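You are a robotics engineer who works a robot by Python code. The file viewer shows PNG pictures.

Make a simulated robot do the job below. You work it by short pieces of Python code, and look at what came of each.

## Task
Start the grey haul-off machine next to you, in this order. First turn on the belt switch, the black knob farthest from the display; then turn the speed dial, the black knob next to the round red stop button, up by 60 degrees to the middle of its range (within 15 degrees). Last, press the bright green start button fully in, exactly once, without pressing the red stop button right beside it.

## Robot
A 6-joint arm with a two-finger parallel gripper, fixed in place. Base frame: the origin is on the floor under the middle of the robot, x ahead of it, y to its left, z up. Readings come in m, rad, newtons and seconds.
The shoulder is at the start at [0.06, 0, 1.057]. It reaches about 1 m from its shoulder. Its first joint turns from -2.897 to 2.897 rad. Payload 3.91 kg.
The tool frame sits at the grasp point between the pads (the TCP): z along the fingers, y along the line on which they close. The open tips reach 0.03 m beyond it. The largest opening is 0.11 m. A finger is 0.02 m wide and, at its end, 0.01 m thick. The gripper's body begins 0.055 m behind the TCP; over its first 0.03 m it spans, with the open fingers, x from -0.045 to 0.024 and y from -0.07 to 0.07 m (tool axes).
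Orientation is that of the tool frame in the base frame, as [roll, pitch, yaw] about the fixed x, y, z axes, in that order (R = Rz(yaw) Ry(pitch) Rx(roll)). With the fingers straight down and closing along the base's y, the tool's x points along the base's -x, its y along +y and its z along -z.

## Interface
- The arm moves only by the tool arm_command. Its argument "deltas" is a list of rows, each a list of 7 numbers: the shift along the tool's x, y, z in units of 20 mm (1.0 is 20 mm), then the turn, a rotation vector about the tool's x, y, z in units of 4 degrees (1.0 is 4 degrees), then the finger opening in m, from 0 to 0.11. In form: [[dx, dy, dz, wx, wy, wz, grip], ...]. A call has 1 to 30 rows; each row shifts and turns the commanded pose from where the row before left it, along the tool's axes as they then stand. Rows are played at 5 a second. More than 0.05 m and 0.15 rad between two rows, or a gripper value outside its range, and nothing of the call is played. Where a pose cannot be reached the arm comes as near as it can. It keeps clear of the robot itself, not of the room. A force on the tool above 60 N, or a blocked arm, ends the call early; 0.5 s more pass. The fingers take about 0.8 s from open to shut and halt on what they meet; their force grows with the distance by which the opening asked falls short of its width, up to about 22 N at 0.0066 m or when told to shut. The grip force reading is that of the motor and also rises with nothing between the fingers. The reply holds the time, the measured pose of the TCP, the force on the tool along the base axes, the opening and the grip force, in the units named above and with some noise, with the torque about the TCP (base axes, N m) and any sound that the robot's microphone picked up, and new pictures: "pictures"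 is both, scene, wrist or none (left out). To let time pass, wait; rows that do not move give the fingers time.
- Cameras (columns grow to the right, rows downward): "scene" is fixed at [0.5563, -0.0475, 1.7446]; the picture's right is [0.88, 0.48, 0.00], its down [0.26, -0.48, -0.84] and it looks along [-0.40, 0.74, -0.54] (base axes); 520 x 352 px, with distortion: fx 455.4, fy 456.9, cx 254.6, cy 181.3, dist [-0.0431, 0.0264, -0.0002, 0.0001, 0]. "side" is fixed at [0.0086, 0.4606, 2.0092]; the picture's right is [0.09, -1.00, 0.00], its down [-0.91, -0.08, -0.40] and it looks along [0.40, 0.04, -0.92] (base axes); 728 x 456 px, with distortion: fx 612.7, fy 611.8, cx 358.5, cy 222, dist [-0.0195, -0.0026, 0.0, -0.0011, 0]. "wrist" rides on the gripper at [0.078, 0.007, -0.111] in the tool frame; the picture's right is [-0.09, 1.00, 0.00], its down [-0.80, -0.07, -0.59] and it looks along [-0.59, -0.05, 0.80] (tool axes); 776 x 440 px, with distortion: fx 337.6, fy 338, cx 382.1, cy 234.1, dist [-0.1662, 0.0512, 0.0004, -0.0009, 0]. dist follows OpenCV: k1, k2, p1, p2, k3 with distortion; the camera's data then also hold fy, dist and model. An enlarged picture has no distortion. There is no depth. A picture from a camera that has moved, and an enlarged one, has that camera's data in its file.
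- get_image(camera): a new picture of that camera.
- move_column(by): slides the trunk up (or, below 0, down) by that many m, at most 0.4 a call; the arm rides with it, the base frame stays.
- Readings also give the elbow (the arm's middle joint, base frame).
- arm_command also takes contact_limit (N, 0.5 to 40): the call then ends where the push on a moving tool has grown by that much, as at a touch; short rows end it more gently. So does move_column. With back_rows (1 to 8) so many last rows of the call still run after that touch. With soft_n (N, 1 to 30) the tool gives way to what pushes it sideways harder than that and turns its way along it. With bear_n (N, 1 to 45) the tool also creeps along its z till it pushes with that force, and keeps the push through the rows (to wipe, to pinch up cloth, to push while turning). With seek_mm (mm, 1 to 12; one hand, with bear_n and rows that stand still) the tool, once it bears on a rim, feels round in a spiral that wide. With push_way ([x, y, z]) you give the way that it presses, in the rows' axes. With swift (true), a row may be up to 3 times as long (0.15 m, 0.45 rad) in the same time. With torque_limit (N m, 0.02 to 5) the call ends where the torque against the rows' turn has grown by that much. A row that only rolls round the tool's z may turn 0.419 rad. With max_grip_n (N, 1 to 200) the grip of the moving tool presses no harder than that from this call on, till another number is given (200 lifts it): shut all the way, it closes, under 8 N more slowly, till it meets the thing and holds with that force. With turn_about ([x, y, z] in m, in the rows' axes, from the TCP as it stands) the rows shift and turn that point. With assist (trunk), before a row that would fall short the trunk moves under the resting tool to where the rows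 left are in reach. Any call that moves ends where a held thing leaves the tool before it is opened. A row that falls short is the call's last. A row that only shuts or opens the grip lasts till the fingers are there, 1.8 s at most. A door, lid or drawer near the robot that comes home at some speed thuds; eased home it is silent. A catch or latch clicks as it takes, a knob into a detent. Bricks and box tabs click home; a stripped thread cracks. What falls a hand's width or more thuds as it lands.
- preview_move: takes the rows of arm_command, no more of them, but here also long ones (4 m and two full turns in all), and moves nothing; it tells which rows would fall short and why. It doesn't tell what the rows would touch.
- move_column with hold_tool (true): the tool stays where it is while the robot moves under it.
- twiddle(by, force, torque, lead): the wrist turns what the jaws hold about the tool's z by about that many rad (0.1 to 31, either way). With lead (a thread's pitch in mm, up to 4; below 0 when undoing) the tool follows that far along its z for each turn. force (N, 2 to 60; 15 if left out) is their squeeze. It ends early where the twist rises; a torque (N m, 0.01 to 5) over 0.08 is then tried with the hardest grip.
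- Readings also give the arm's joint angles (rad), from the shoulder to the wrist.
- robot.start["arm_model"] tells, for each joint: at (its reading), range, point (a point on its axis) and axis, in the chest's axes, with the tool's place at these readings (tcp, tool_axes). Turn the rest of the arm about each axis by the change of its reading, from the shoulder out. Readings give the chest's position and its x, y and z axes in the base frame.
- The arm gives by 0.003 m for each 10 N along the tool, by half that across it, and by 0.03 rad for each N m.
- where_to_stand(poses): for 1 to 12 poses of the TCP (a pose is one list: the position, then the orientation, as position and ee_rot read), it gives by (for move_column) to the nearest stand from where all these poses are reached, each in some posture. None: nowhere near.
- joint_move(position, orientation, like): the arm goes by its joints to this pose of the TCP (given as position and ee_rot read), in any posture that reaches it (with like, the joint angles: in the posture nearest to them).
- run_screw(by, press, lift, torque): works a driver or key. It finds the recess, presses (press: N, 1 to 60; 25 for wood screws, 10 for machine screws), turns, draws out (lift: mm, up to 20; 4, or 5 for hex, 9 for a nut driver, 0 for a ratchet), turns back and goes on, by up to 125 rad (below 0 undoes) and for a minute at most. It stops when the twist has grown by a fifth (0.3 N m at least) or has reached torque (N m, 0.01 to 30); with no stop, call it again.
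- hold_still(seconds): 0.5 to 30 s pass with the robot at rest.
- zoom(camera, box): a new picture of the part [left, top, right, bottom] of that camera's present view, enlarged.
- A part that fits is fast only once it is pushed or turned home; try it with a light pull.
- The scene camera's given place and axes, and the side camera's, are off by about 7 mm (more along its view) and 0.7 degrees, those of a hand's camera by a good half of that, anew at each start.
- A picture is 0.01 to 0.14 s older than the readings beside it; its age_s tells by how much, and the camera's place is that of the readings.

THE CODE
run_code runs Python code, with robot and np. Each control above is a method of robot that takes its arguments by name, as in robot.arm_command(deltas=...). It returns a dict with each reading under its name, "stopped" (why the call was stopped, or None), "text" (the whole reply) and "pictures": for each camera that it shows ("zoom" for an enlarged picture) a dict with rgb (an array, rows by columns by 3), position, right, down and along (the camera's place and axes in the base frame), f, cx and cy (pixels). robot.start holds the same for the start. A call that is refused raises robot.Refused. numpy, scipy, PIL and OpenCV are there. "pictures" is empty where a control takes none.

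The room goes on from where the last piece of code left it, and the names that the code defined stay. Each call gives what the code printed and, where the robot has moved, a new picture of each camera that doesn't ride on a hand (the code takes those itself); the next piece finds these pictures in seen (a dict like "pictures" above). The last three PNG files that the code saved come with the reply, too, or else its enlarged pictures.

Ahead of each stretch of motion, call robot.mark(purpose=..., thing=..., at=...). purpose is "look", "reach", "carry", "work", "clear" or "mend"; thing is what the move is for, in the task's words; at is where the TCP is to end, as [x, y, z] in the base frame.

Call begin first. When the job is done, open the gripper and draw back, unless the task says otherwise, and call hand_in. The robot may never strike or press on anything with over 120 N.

Request:
begin()

```text
The code runs in /workdir/runs/start0.
time: 0.0
position: [0.0895, 0.3472, 1.314]
ee_rot: [3.141, 0.001, -3.141]
contact_force: [-1.3, 0.3, 0.6]
ft_torque: [0.0, -0.02, 0.03]
opening: 0.1103
grasp_force: 0.0
joint angles: [-1.669, 0.068, 0.0, 1.279, 0.0, 1.794, 1.669]
elbow: [0.062, -0.0185, 1.4895]
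trunk travel left (down, up): [-0.472, 0.068]
chest position: [-0.0005, 0.0006, 1.0564]
chest axes: [[1.0, 0.0004, 0.0005], [-0.0004, 1.0, -0.0008], [-0.0005, 0.0008, 1.0]]
at 0 s; pictures: scene, side
```

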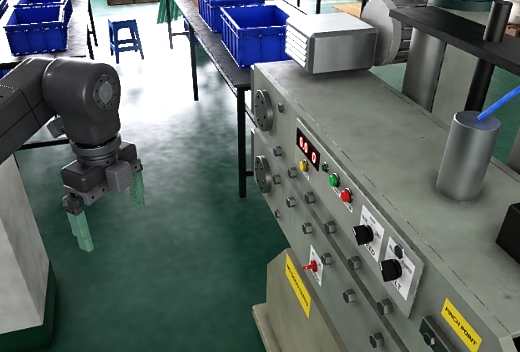

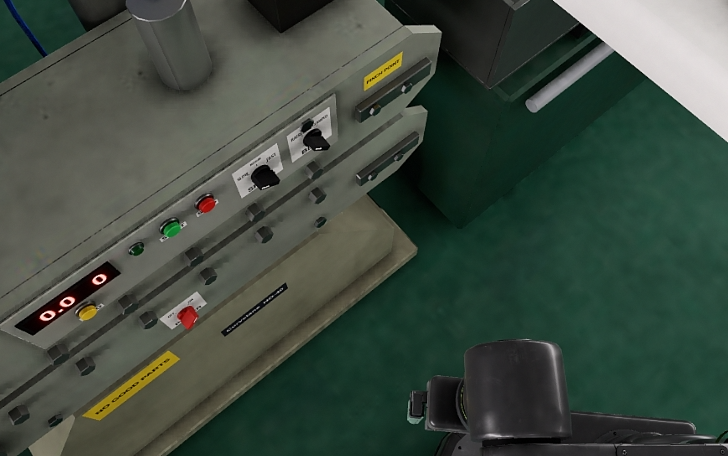

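```python
print(robot.start.keys())
print(robot.start['arm_model'])
from PIL import Image
z1=robot.zoom(camera='side',box=[220,80,350,210])
z2=robot.zoom(camera='scene',box=[335,195,435,315])
z3=robot.zoom(camera='side',box=[110,170,240,270])
for z in (z1,z2,z3):
    p=z['pictures']['zoom']; print({k:(v if k!='rgb' else v.shape) for k,v in p.items()})
for k,p in robot.start['pictures'].items(): print(k,{k:(v if k!='rgb' else v.shape) for k,v in p.items()})
```

```text
dict_keys(['stopped', 'text', 'time', 'position', 'ee_rot', 'contact_force', 'ft_torque', 'opening', 'grasp_force', 'joint angles', 'elbow', 'trunk travel left (down, up)', 'chest position', 'chest axes', 'pictures', 'arm_model'])
{'at': [-1.66906, 0.06842, 0.0, 1.27933, 0.0, 1.79385, 1.66923], 'range': [[-2.86234, 2.86234], [-1.46608, 2.05949], [0.0, 0.0], [0.03491, 2.6529], [-2.86234, 2.86234], [-2.00713, 2.00713], [-3.00197, 3.00197]], 'point': [[0.0604, -0.0007, -0.1799], [0.0605, -0.0008, 0.0001], [0.0597, 0.0079, 0.1288], [0.0628, -0.0216, 0.4325], [0.0507, 0.1013, 0.4093], [0.092, 0.3452, 0.4636], [0.092, 0.3453, 0.3936]], 'axis': [[-0.0005, 0.0008, -1.0], [-0.9952, -0.0981, 0.0004], [0.0, 0.0, 0.0], [-0.9952, -0.0981, 0.0004], [-0.0956, 0.9703, 0.222], [-0.9952, -0.0981, 0.0005], [-0.0006, 0.0008, -1.0]], 'slides': [False, False, False, False, False, False, False], 'tcp': [0.0919, 0.3454, 0.2586], 'tool_axes': [[-1.0, 0.0001, 0.0006], [0.0001, 1.0, 0.0008], [-0.0006, 0.0008, -1.0]]}
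{'position': array([0.0086, 0.4606, 2.0092]), 'right': array([ 0.089, -0.996,  0.   ]), 'down': array([-0.9129, -0.0816, -0.3999]), 'along': array([ 0.3983,  0.0356, -0.9166]), 'f': 2130.4, 'cx': 619.7, 'cy': 495.1, 'age_s': 0.066, 'rgb': (453, 728, 3)}
{'position': array([ 0.5563, -0.0475,  1.7446]), 'right': array([0.8798, 0.4753, 0.    ]), 'down': array([ 0.2587, -0.479 , -0.8388]), 'along': array([-0.3987,  0.738 , -0.5444]), 'f': 1331.5, 'cx': -124.0, 'cy': -40.2, 'age_s': 0.093, 'rgb': (353, 520, 3)}
{'position': array([0.0086, 0.4606, 2.0092]), 'right': array([ 0.089, -0.996,  0.   ]), 'down': array([-0.9129, -0.0816, -0.3999]), 'along': array([ 0.3983,  0.0356, -0.9166]), 'f': 2766.9, 'cx': 1193.7, 'cy': 235.5, 'age_s': 0.066, 'rgb': (453, 728, 3)}
scene {'position': array([ 0.5563, -0.0475,  1.7446]), 'right': array([0.8798, 0.4753, 0.    ]), 'down': array([ 0.2587, -0.479 , -0.8388]), 'along': array([-0.3987,  0.738 , -0.5444]), 'f': 455.4, 'cx': 254.6, 'cy': 181.3, 'fy': 456.9, 'dist': array([-0.0431,  0.0264, -0.0002,  0.0001,  0.    ]), 'model': 'radial', 'age_s': 0.093, 'rgb': (352, 520, 3)}
wrist {'position': array([0.0122, 0.3549, 1.4255]), 'right': array([ 0.0876,  0.9961, -0.0017]), 'down': array([ 0.8006, -0.0694,  0.5952]), 'along': array([ 0.5928, -0.0534, -0.8036]), 'f': 337.6, 'cx': 382.1, 'cy': 234.1, 'fy': 338.0, 'dist': array([-0.1662,  0.0512,  0.0004, -0.0009,  0.    ]), 'model': 'radial', 'age_s': 0.041, 'rgb': (440, 776, 3)}
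side {'position': array([0.0086, 0.4606, 2.0092]), 'right': array([ 0.089, -0.996,  0.   ]), 'down': array([-0.9129, -0.0816, -0.3999]), 'along': array([ 0.3983,  0.0356, -0.9166]), 'f': 612.7, 'cx': 358.5, 'cy': 222.0, 'fy': 611.8, 'dist': array([-0.0195, -0.0026,  0.    , -0.0011,  0.    ]), 'model': 'radial', 'age_s': 0.066, 'rgb': (456, 728, 3)}
at 0 s; pictures: 002_zoom.png, 003_zoom.png, 004_zoom.png
```

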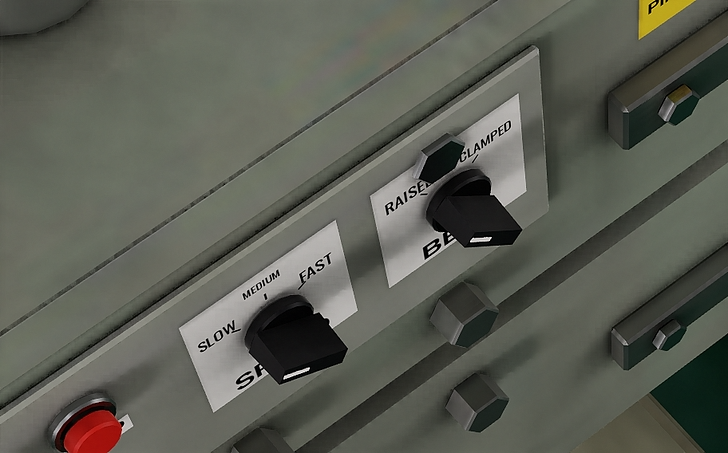

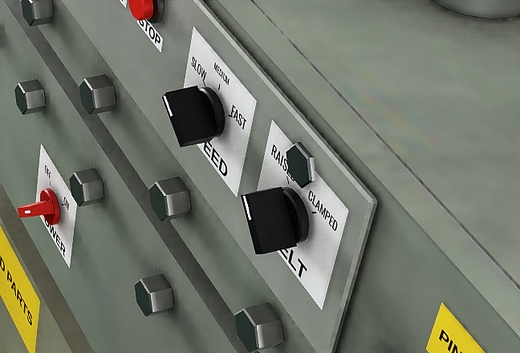

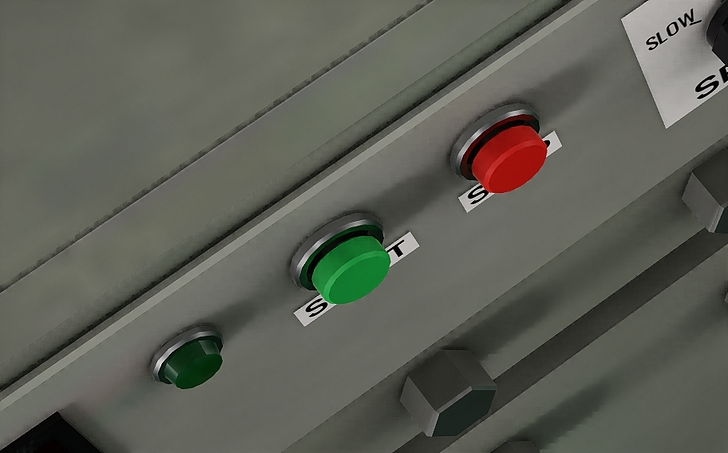

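```python
import cv2
Z={}
def zm(name,cam,box,up=2):
    p=robot.zoom(camera=cam,box=box)['pictures']['zoom']; Z[name]=p
    im=Image.fromarray(p['rgb']); im=im.resize((im.width*up,im.height*up),Image.BICUBIC); im.save(name+'.png')
    print(name,p['f'],p['cx'],p['cy'],p['rgb'].shape)
    return p
zm('sideA','side',[222,95,352,200])
zm('sceneA','scene',[340,200,430,305])
w=robot.get_image(camera='wrist')['pictures']['wrist']; Z['w0']=w
Image.fromarray(w['rgb']).save('w0.png')
```

```text
sideA 2636.7 671.8 548.1 (453, 728, 3)
sceneA 1521.2 -178.4 -62.4 (353, 520, 3)
at 0 s; pictures: sideA.png, sceneA.png, w0.png
```

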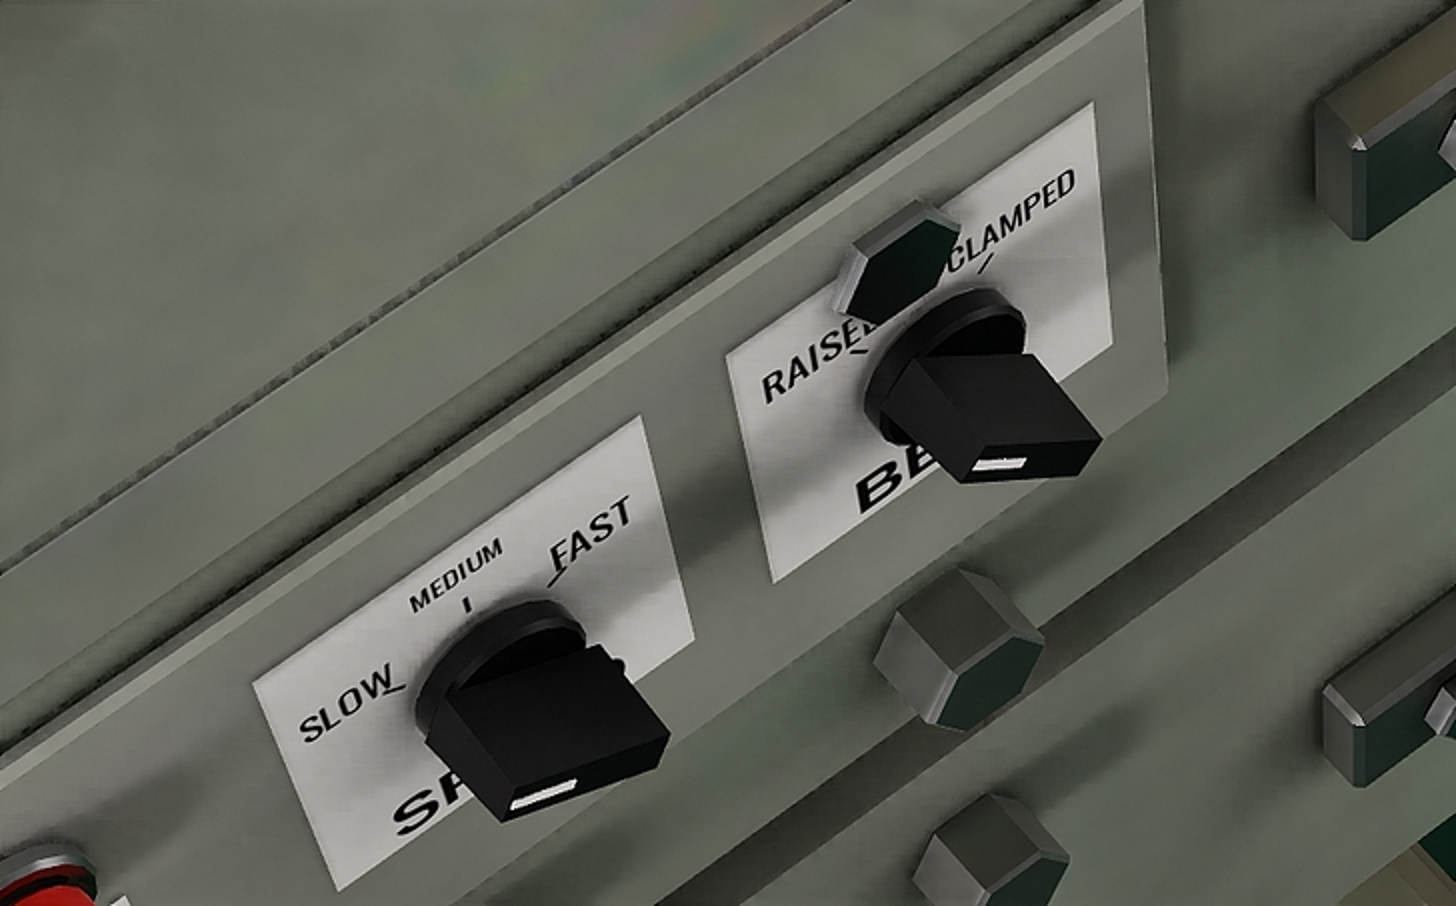

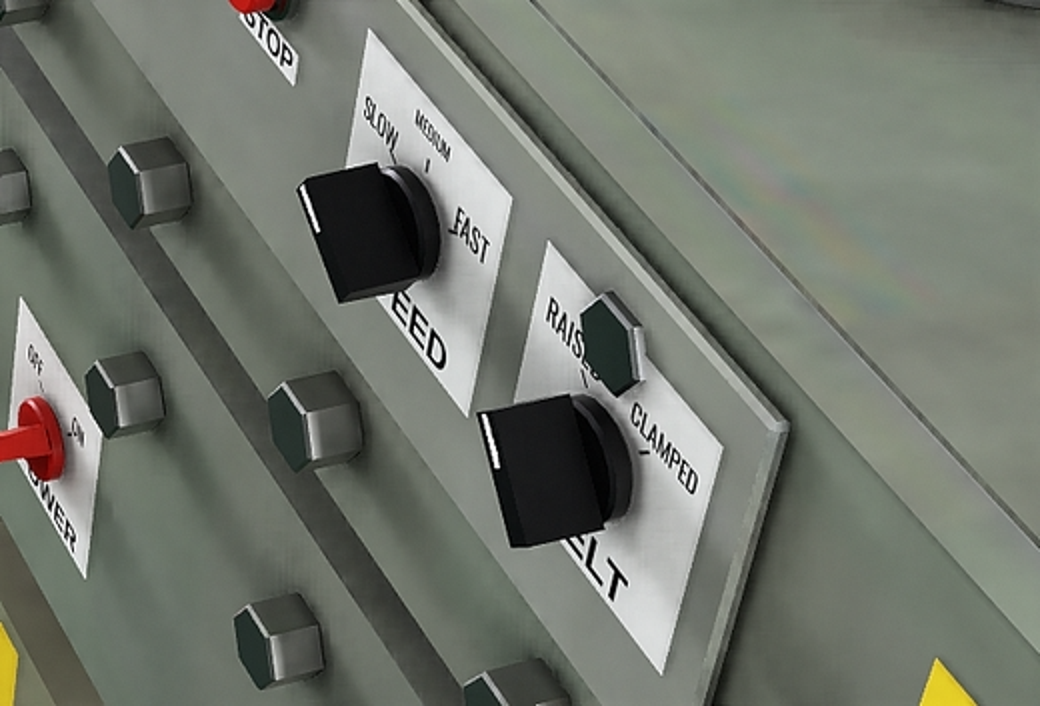

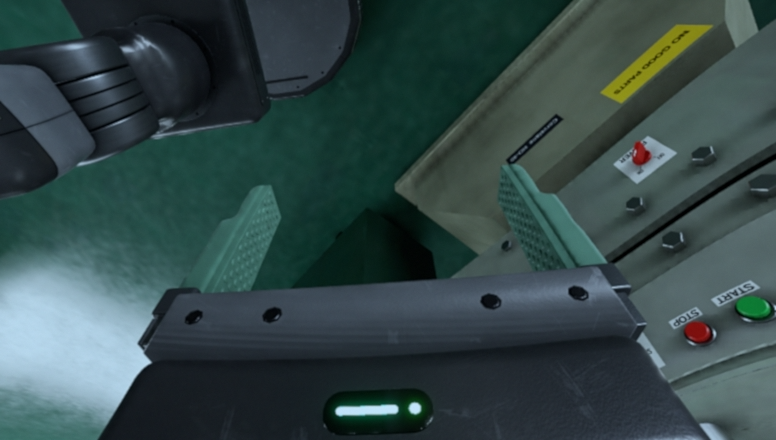

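```python
def ray(p,u,v):
    if 'dist' in p and p.get('dist') is not None:
        K=np.array([[p['f'],0,p['cx']],[0,p.get('fy',p['f']),p['cy']],[0,0,1]])
        x,y=cv2.undistortPointsIter(np.array([[[u,v]]],float),K,np.array(p['dist'],float),None,None,(3,100,1e-9))[0,0]
    else:
        x=(u-p['cx'])/p['f']; y=(v-p['cy'])/p['f']
    d=np.array(p['right'])*x+np.array(p['down'])*y+np.array(p['along']); return np.array(p['position']),d/np.linalg.norm(d)
def tri(rays):
    A=np.zeros((3,3));b=np.zeros(3)
    for o,d in rays:
        M=np.eye(3)-np.outer(d,d);A+=M;b+=M@o
    X=np.linalg.solve(A,b)
    return X,[np.linalg.norm(np.cross(X-o,d)) for o,d in rays]
def r2(n,u,v,up=2): return ray(Z[n],(u+.5)/up-.5,(v+.5)/up-.5)
pts={'sp_TL':((253,685),(369,29)),'sp_TR':((640,415),(512,198)),'sp_BR':((694,639),(470,416)),
'be_TL':((726,355),(548,240)),'be_TR':((1093,101),(723,447)),'be_BR':((1113,343),(662,675)),
'sp_markout':((512,805),(303,187)),'sp_markin':((576,784),(319,231)),
'be_markout':((974,466),(486,415)),'be_markin':((1025,463),(497,468)),
'med_tick':((467,605),(428,165)),'clamp_tick':((985,264),(645,453)),'fast_tick':((555,579),(453,232))}
P={}
np.set_printoptions(precision=4,suppress=True)
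for k,(a,b) in pts.items():
    X,e=tri([r2('sideA',*a),r2('sceneA',*b)]);P[k]=X;print(k,X,np.round(e,4))
zm('sideB','side',[120,170,240,270])
zm('sceneB','scene',[290,135,380,225])
```

```text
sp_TL [0.4033 0.6775 1.2317] [0.0015 0.0015]
sp_TR [0.4601 0.6205 1.2321] [0.0017 0.0017]
sp_BR [0.4601 0.6204 1.1536] [0.0012 0.0012]
be_TL [0.473  0.6075 1.2323] [0.0018 0.0018]
be_TR [0.5298 0.5505 1.2324] [0.0019 0.0019]
be_BR [0.5294 0.5502 1.1536] [0.0017 0.0017]
sp_markout [0.4004 0.6381 1.2004] [0.0015 0.0015]
sp_markin [0.4086 0.6291 1.1939] [0.0014 0.0014]
be_markout [0.4719 0.5666 1.2036] [0.0015 0.0015]
be_markin [0.4784 0.5588 1.1947] [0.0016 0.0016]
med_tick [0.4317 0.6489 1.2126] [0.0015 0.0015]
clamp_tick [0.5115 0.5691 1.2063] [0.0017 0.0017]
fast_tick [0.4438 0.6369 1.2019] [0.0016 0.0016]
sideB 2769.2 1171.6 235.7 (453, 728, 3)
sceneB 1785.3 -56.1 181.5 (353, 520, 3)
at 0 s; pictures: sideB.png, sceneB.png
```

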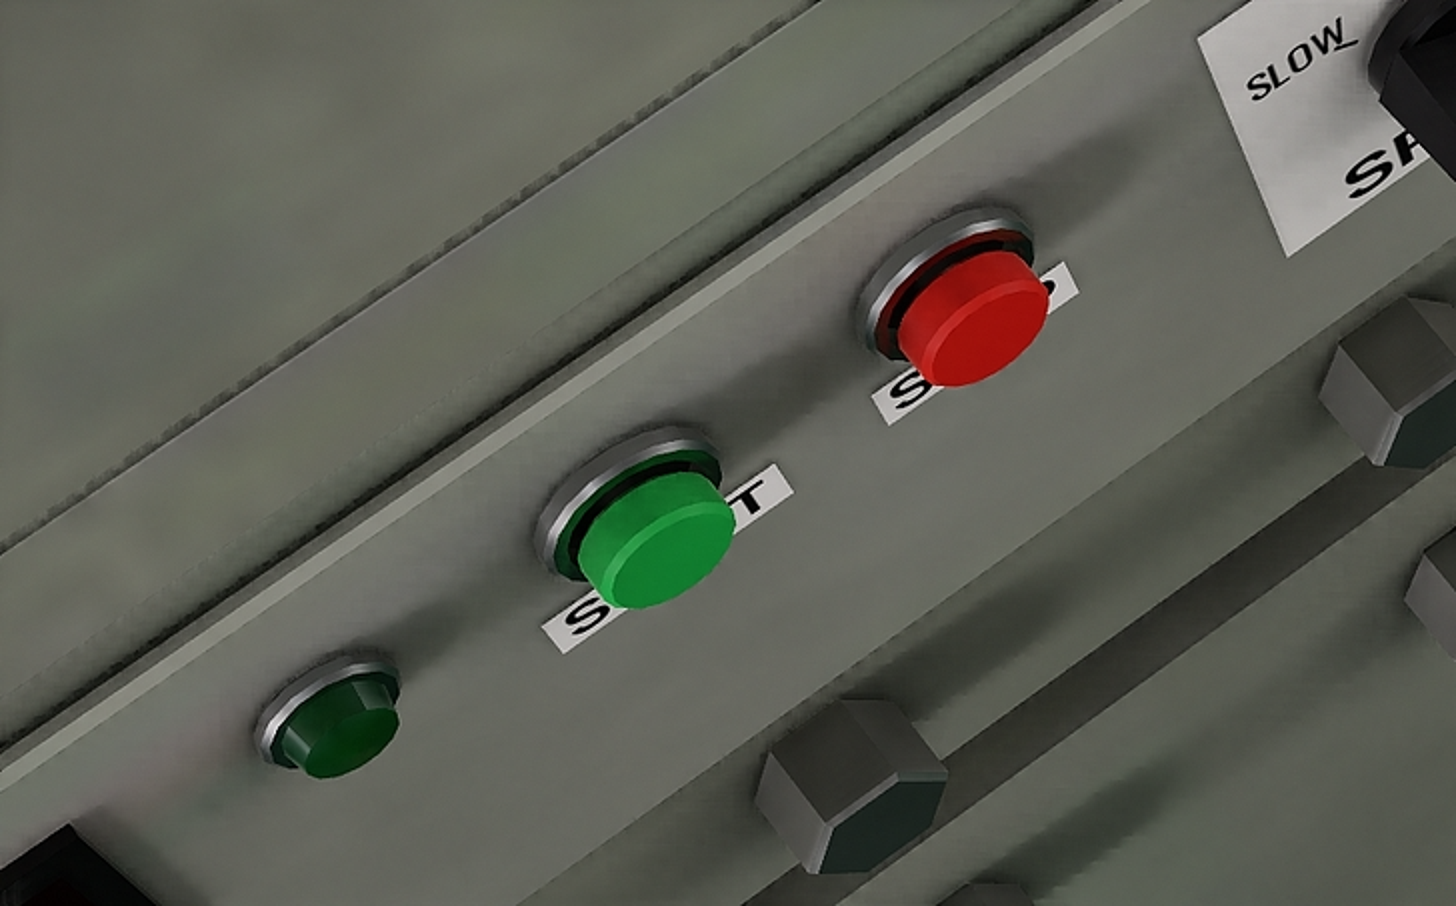

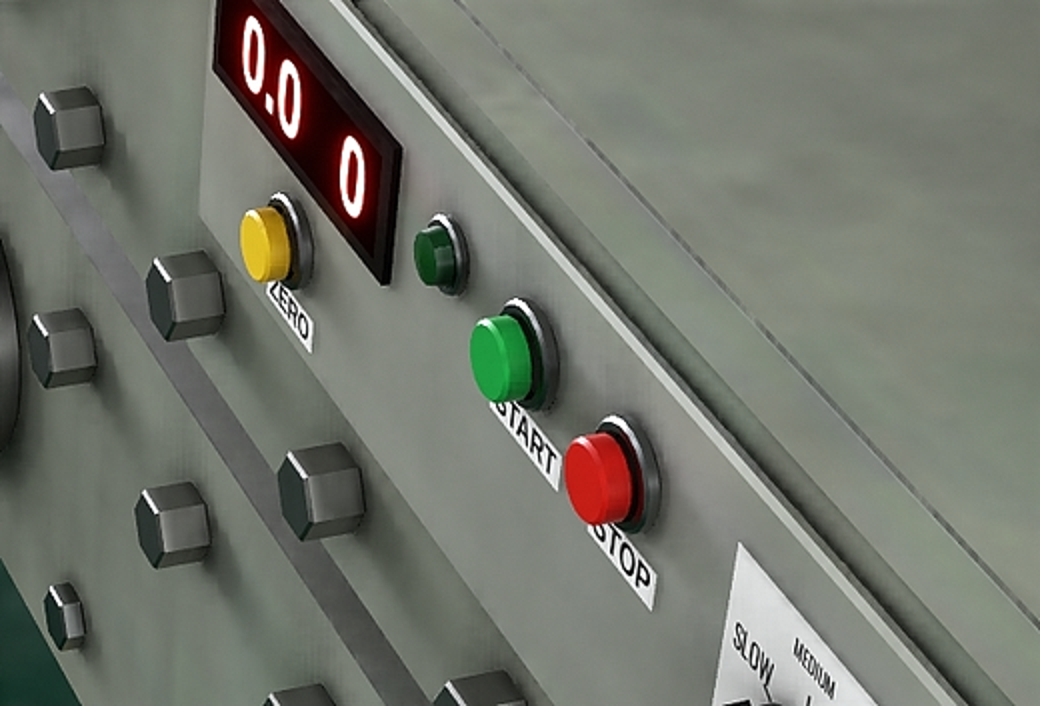

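```python
pts2={'start':((671,557),(487,361)),'stop':((987,336),(582,481)),'start_BR':((794,489),(558,490)),'start_TR':((776,463),(561,454)),'stop_BR':((1079,290),(652,610)),'stop_TR':((1064,262),(657,574)),'sp_TL2':((1198,39),(739,542))}
for k,(a,b) in pts2.items():
    X,e=tri([r2('sideB',*a),r2('sceneB',*b)]);P[k]=X;print(k,X,np.round(e,4))
pts3={'sp_c1':((509,786),(306,177)),'sp_c2':((669,733),(349,286)),'sp_c3':((660,769),(338,302)),'sp_c4':((503,822),(296,190)),
'be_c1':((984,446),(491,408)),'be_c2':((1102,437),(526,545)),'be_c3':((1077,476),(510,547)),'be_c4':((961,483),(476,412)),
'be_b1':((919,356),(570,394)),'be_b2':((1032,354),(604,528)),'sp_b1':((455,690),(378,163)),}
for k,(a,b) in pts3.items():
    X,e=tri([r2('sideA',*a),r2('sceneA',*b)]);P[k]=X;print(k,X,np.round(e,4))
S=np.array([1,-1,0])/2**.5;N=np.array([1,1,0])/2**.5;U=np.array([0,0,1.])
for k,X in P.items(): print(k,np.round([X@S,X@N,X[2]],4))
def proj(p,X):
    d=np.array(X)-p['position']; c=np.array([d@p['right'],d@p['down'],d@p['along']])
    if p.get('dist') is not None:
        K=np.array([[p['f'],0,p['cx']],[0,p.get('fy',p['f']),p['cy']],[0,0,1]])
        return cv2.projectPoints(c[None],np.zeros(3),np.zeros(3),K,np.array(p['dist'],float))[0][0,0]
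    return np.array([p['cx']+p['f']*c[0]/c[2],p['cy']+p['f']*c[1]/c[2]])
p=zm('wA','wrist',[630,265,776,375])
for k in ['start','stop','start_BR','start_TR','stop_BR','stop_TR']: print(k,proj(Z['w0'],P[k]),(proj(p,P[k])+.5)*2-.5)
```

```text
start [0.3136 0.7469 1.2179] [0.0016 0.0016]
stop [0.3552 0.7052 1.2175] [0.0018 0.0018]
start_BR [0.3391 0.7408 1.1872] [0.0015 0.0015]
start_TR [0.3387 0.7406 1.199 ] [0.0014 0.0014]
stop_BR [0.3787 0.7015 1.1866] [0.0015 0.0015]
stop_TR [0.3784 0.7016 1.1979] [0.0014 0.0014]
sp_TL2 [0.4032 0.6773 1.2322] [0.0015 0.0015]
sp_c1 [0.4013 0.6378 1.2048] [0.002 0.002]
sp_c2 [0.4221 0.6154 1.1896] [0.0013 0.0013]
sp_c3 [0.4194 0.6176 1.1808] [0.0013 0.0013]
sp_c4 [0.3983 0.6396 1.1974] [0.0016 0.0016]
be_c1 [0.4732 0.5646 1.2083] [0.0017 0.0017]
be_c2 [0.4909 0.5467 1.1842] [0.0018 0.0018]
be_c3 [0.4865 0.5512 1.1773] [0.0017 0.0017]
be_c4 [0.4692 0.5686 1.2018] [0.0016 0.0016]
be_b1 [0.4898 0.5781 1.2094] [0.0016 0.0016]
be_b2 [0.5068 0.5613 1.1848] [0.0017 0.0017]
sp_b1 [0.4177 0.6495 1.2076] [0.0015 0.0015]
sp_TL [-0.1938  0.7642  1.2317]
sp_TR [-0.1134  0.7641  1.2321]
sp_BR [-0.1134  0.764   1.1536]
be_TL [-0.0951  0.764   1.2323]
be_TR [-0.0146  0.7639  1.2324]
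be_BR [-0.0147  0.7634  1.1536]
sp_markout [-0.1681  0.7343  1.2004]
sp_markin [-0.1559  0.7338  1.1939]
be_markout [-0.0669  0.7344  1.2036]
be_markin [-0.0568  0.7334  1.1947]
med_tick [-0.1536  0.764   1.2126]
clamp_tick [-0.0407  0.764   1.2063]
fast_tick [-0.1366  0.7641  1.2019]
start [-0.3064  0.7499  1.2179]
stop [-0.2475  0.7498  1.2175]
start_BR [-0.284   0.7636  1.1872]
start_TR [-0.2842  0.7632  1.199 ]
stop_BR [-0.2283  0.7638  1.1866]
stop_TR [-0.2285  0.7637  1.1979]
sp_TL2 [-0.1938  0.764   1.2322]
sp_c1 [-0.1673  0.7347  1.2048]
sp_c2 [-0.1366  0.7336  1.1896]
sp_c3 [-0.1402  0.7333  1.1808]
sp_c4 [-0.1707  0.7339  1.1974]
be_c1 [-0.0646  0.7339  1.2083]
be_c2 [-0.0395  0.7337  1.1842]
be_c3 [-0.0457  0.7338  1.1773]
be_c4 [-0.0703  0.7339  1.2018]
be_b1 [-0.0624  0.7551  1.2094]
be_b2 [-0.0385  0.7552  1.1848]
sp_b1 [-0.1639  0.7547  1.2076]
wA 1160.6 -863.8 -116.1 (443, 776, 3)
start [756.2867 315.7424] [1256.1362  415.66  ]
stop [698.1392 339.932 ] [776.352  603.2181]
start_BR [713.5808 309.14  ] [904.6456 361.1824]
start_TR [721.6621 316.5123] [975.1884 420.9947]
stop_BR [669.3713 331.1258] [517.3147 523.5242]
stop_TR [675.187  338.1943] [572.2242 581.8725]
at 0 s; pictures: wA.png
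```

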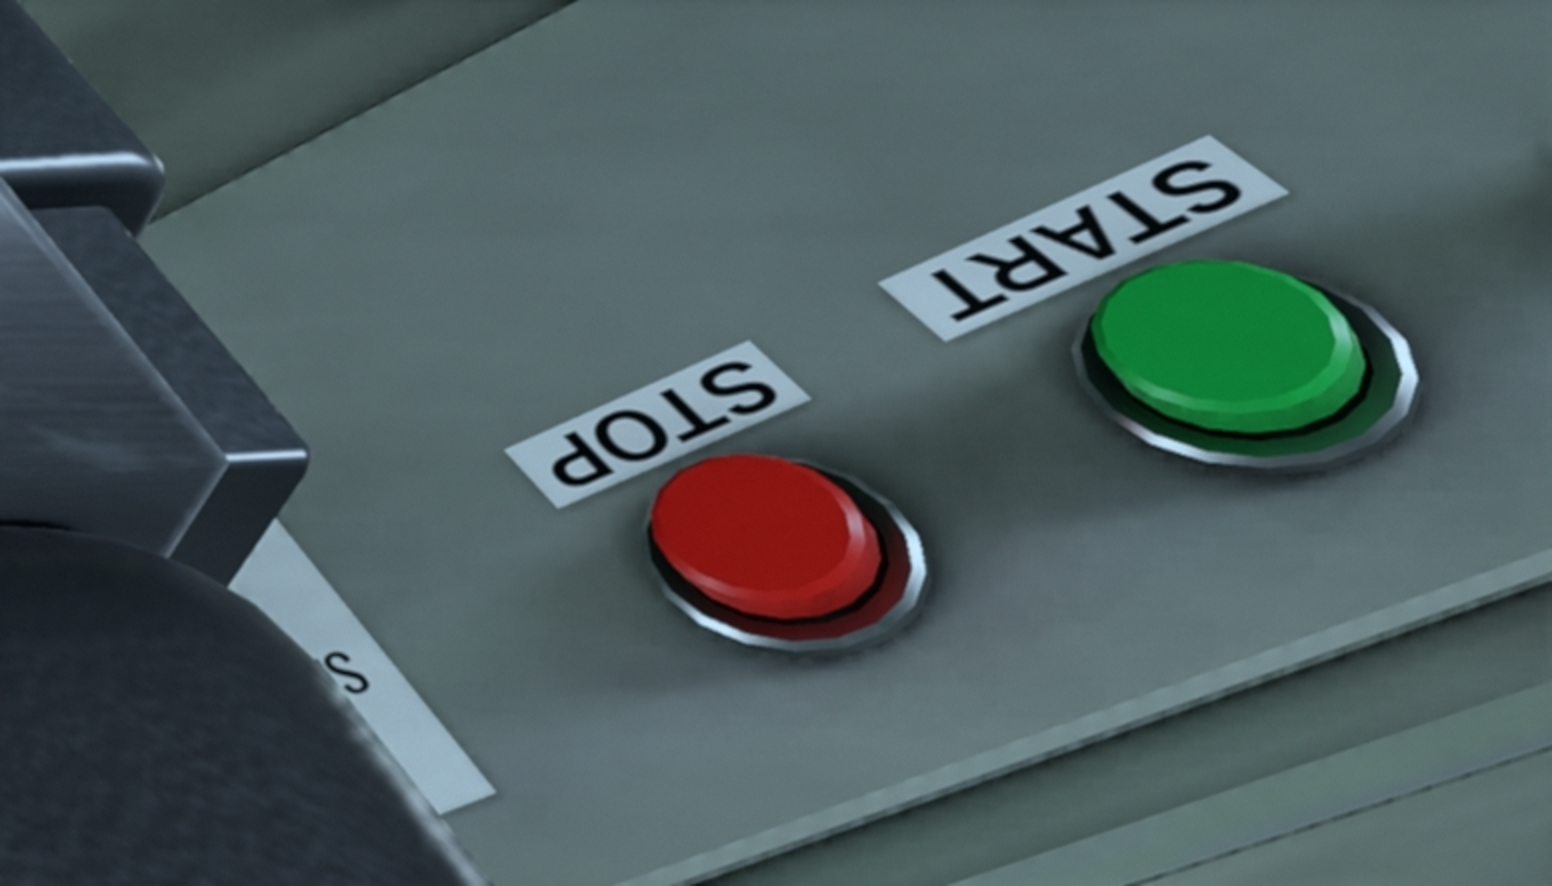

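```python
from scipy.spatial.transform import Rotation as Rot
from scipy.optimize import least_squares
am=robot.start['arm_model']; q0=np.array(am['at'])
CH=np.array(robot.start['chest position']); CA=np.array(robot.start['chest axes']).T
def fk(q,allp=False):
    R=np.eye(3);t=np.zeros(3);ps=[]
    for i in range(7):
        a=np.array(am['axis'][i]);p=np.array(am['point'][i])
        ps.append(CH+CA@(R@p+t))
        if np.linalg.norm(a)<.5: continue
        Ri=Rot.from_rotvec(a/np.linalg.norm(a)*(q[i]-q0[i])).as_matrix()
        t=R@(p-Ri@p)+t;R=R@Ri
    X=CH+CA@(R@np.array(am['tcp'])+t);Rt=CA@R@np.array(am['tool_axes']).T
    return (X,Rt,ps) if allp else (X,Rt)
def ik(X,R,qi):
    idx=[0,1,3,4,5,6]
    def f(x):
        q=np.zeros(7);q[idx]=x;a,b=fk(q)
        return np.r_[a-X,0.3*Rot.from_matrix(b.T@R).as_rotvec()]
    r=least_squares(f,np.array(qi)[idx]);q=np.zeros(7);q[idx]=r.x;return q,np.abs(r.fun).max()
def W(s,n,z): return s*S+n*N+z*U
def Rk(deg):
    a=np.radians(deg); x=-(np.cos(a)*U+np.sin(a)*S); z=N; return np.c_[x,np.cross(z,x),z]
def rpy(R): return Rot.from_matrix(R).as_euler('xyz')
print(fk(q0))
qi=[-1,0.4,0,1.9,0,-0.6,0]
Q={}
for nm,(s,n,z,a) in dict(pre=(-.055,.65,1.193,-45),b0=(-.055,.72,1.193,-45),b1=(-.055,.72,1.193,45),s_pre=(-.1536,.68,1.193,-60),s0=(-.1536,.72,1.193,-60),s1=(-.1536,.72,1.193,0),g0=(-.3064,.68,1.218,0),g=(-.3064,.725,1.218,0)).items():
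    q,e=ik(W(s,n,z),Rk(a),qi);Q[nm]=q;print(nm,q,round(e,5))
for t in np.linspace(0,1,11):
    X,R,ps=fk(q0+(Q['pre']-q0)*t,True);tip=X+.03*R[:,2]
    print(round(t,1),X,'tip s,n',round(tip@S,3),round(tip@N,3),'wrist',ps[5])
```

```text
(array([0.0911, 0.3462, 1.3148]), array([[-1.    , -0.0003, -0.0001],
       [-0.0003,  1.    , -0.    ],
       [ 0.0001,  0.    , -1.    ]]))
pre [-1.1513  0.4816  0.      1.6577  0.6189 -0.6652 -1.2961] 0.0
b0 [-1.0998  0.6034  0.      1.4564  0.6061 -0.5746 -1.3123] 0.0
b1 [-1.0998  0.6034  0.      1.4564  0.606  -0.5746  0.2586] 0.0
s_pre [-1.2959  0.5838  0.      1.4453  0.9025 -0.6724 -1.8281] 0.0
s0 [-1.2569  0.6497  0.      1.3303  0.9084 -0.6143 -1.8559] 0.0
s1 [-1.2568  0.6497  0.      1.3303  0.9084 -0.6143 -0.8087] 0.0
g0 [-1.4973  0.6939  0.      1.1367  1.2815 -0.7503 -1.1844] 0.0
g [-1.4439  0.7648  0.      1.0095  1.3153 -0.6851 -1.2455] 0.0
0.0 [0.0911 0.3462 1.3148] tip s,n -0.18 0.309 wrist [0.0911 0.3462 1.5198]
0.1 [0.0937 0.3972 1.2858] tip s,n -0.22 0.349 wrist [0.108  0.3639 1.4875]
0.2 [0.1024 0.4449 1.2623] tip s,n -0.252 0.391 wrist [0.1265 0.3777 1.4545]
0.3 [0.1188 0.4878 1.2441] tip s,n -0.274 0.436 wrist [0.1461 0.3877 1.4209]
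0.4 [0.144  0.5242 1.2305] tip s,n -0.285 0.484 wrist [0.1664 0.3938 1.3871]
0.5 [0.1783 0.552  1.2206] tip s,n -0.281 0.532 wrist [0.1868 0.3959 1.3533]
0.6 [0.2208 0.5689 1.2133] tip s,n -0.263 0.578 wrist [0.207  0.3942 1.3197]
0.7 [0.2696 0.5729 1.2075] tip s,n -0.229 0.619 wrist [0.2263 0.3889 1.2867]
0.8 [0.3218 0.5627 1.2024] tip s,n -0.181 0.652 wrist [0.2445 0.3801 1.2544]
0.9 [0.3736 0.5377 1.1976] tip s,n -0.122 0.674 wrist [0.261  0.3683 1.2231]
1.0 [0.4207 0.4985 1.193 ] tip s,n -0.055 0.68 wrist [0.2757 0.3536 1.193 ]
at 0 s; pictures: none, as the robot has not moved
```

```python
X=W(-.055,.64,1.193);R=Rk(-45);q,_=ik(X,R,qi)
robot.mark(purpose='reach',thing='belt switch',at=W(-.055,.72,1.193).tolist())
r=robot.joint_move(position=X.tolist(),orientation=rpy(R).tolist(),like=q.tolist());print(r['text'])
print(X,rpy(R))
w=robot.get_image(camera='wrist')['pictures']['wrist'];Z['w1']=w
Image.fromarray(w['rgb']).resize((1552,880),Image.BICUBIC).save('w1.png')
```

```text
time: 4.5
position: [0.4137, 0.4924, 1.1925]
ee_rot: [-1.575, 0.787, -0.791]
contact_force: [-0.5, -0.4, -0.1]
ft_torque: [0.01, 0.01, -0.01]
opening: 0.1103
grasp_force: 0.1
joint angles: [-1.159, 0.459, 0.0, 1.686, 0.628, -0.672, -1.299]
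elbow: [0.1181, 0.1331, 1.4653]
trunk travel left (down, up): [-0.472, 0.068]
chest position: [-0.0004, 0.0013, 1.0568]
chest axes: [[1.0, 0.0, -0.0001], [0.0, 1.0, -0.0012], [0.0001, 0.0012, 1.0]]
[0.4137 0.4914 1.193 ] [-1.5708  0.7854 -0.7854]
at 5 s; pictures: scene, side, w1.png
```

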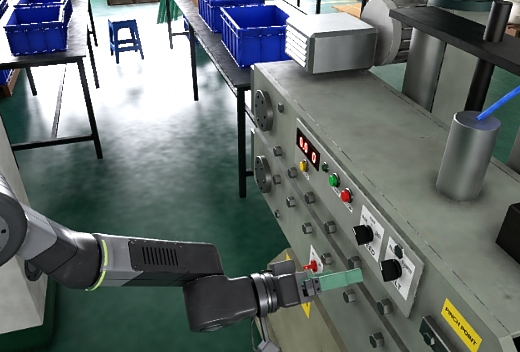

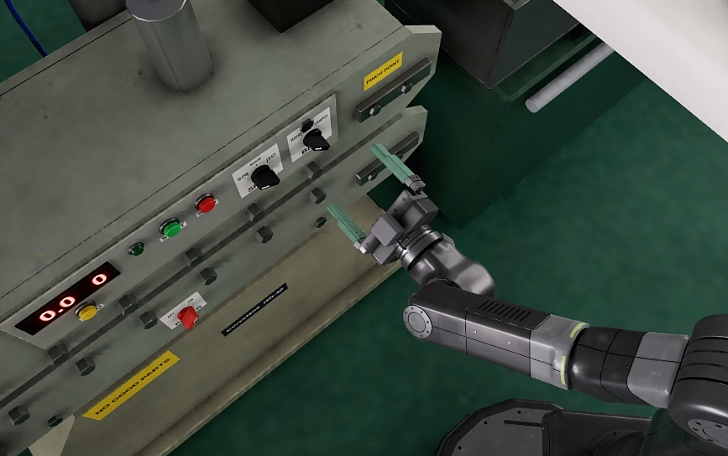

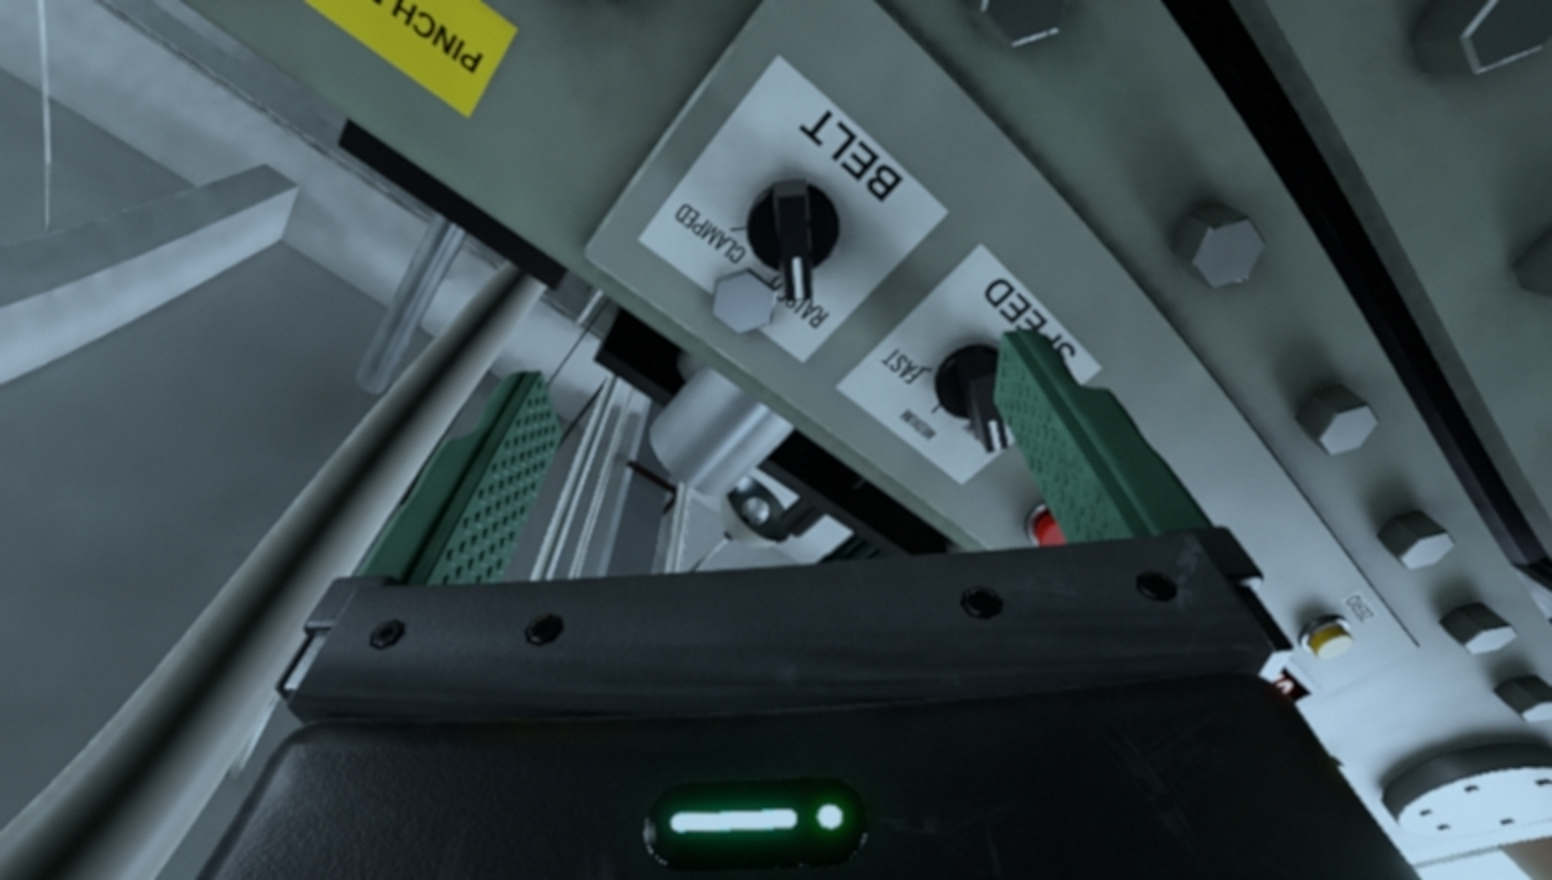

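```python
R1=r
p=zm('w1z','wrist',[235,15,570,250])
for k in ['sp_TL','sp_TR','sp_BR','be_TL','be_TR','be_BR','be_markout','be_markin']: print(k,(proj(p,P[k])+.5)*2-.5)
zm('sideC','side',[300,125,440,260])
zm('sceneC','scene',[290,245,400,335])
Xt=np.array(r['position']);Rt=Rot.from_euler('xyz',r['ee_rot']).as_matrix()
for n in ['w1z','sideC','sceneC']:
    for y in (-.055,.055):
        print(n,y,[np.round((proj(Z[n],Xt+Rt@np.array([x,y,.03]))+.5)*2-.5) for x in (-.01,0,.01)])
```

```text
w1z 567.4 346.2 414.3 (443, 776, 3)
sp_TL [996.5591 902.5011]
sp_TR [776.1762 741.4278]
sp_BR [1025.2787  499.5934]
be_TL [718.5653 699.9874]
be_TR [428.8629 486.5119]
be_BR [664.4861 155.0281]
be_markout [708.3534 596.3084]
be_markin [698.1673 532.9056]
sideC 2053.6 325.2 325.7 (453, 728, 3)
sceneC 1768.8 -93.7 -246.9 (353, 520, 3)
w1z -0.055 [array([344., 770.]), array([325., 712.]), array([305., 651.])]
w1z 0.055 [array([1088.,  714.]), array([1096.,  652.]), array([1105.,  586.])]
sideC -0.055 [array([696., 170.]), array([720., 168.]), array([744., 167.])]
sideC 0.055 [array([431., 533.]), array([457., 528.]), array([482., 524.])]
sceneC -0.055 [array([653., 208.]), array([665., 257.]), array([677., 307.])]
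sceneC 0.055 [array([448., 224.]), array([458., 267.]), array([469., 311.])]
at 5 s; pictures: w1z.png, sideC.png, sceneC.png
```

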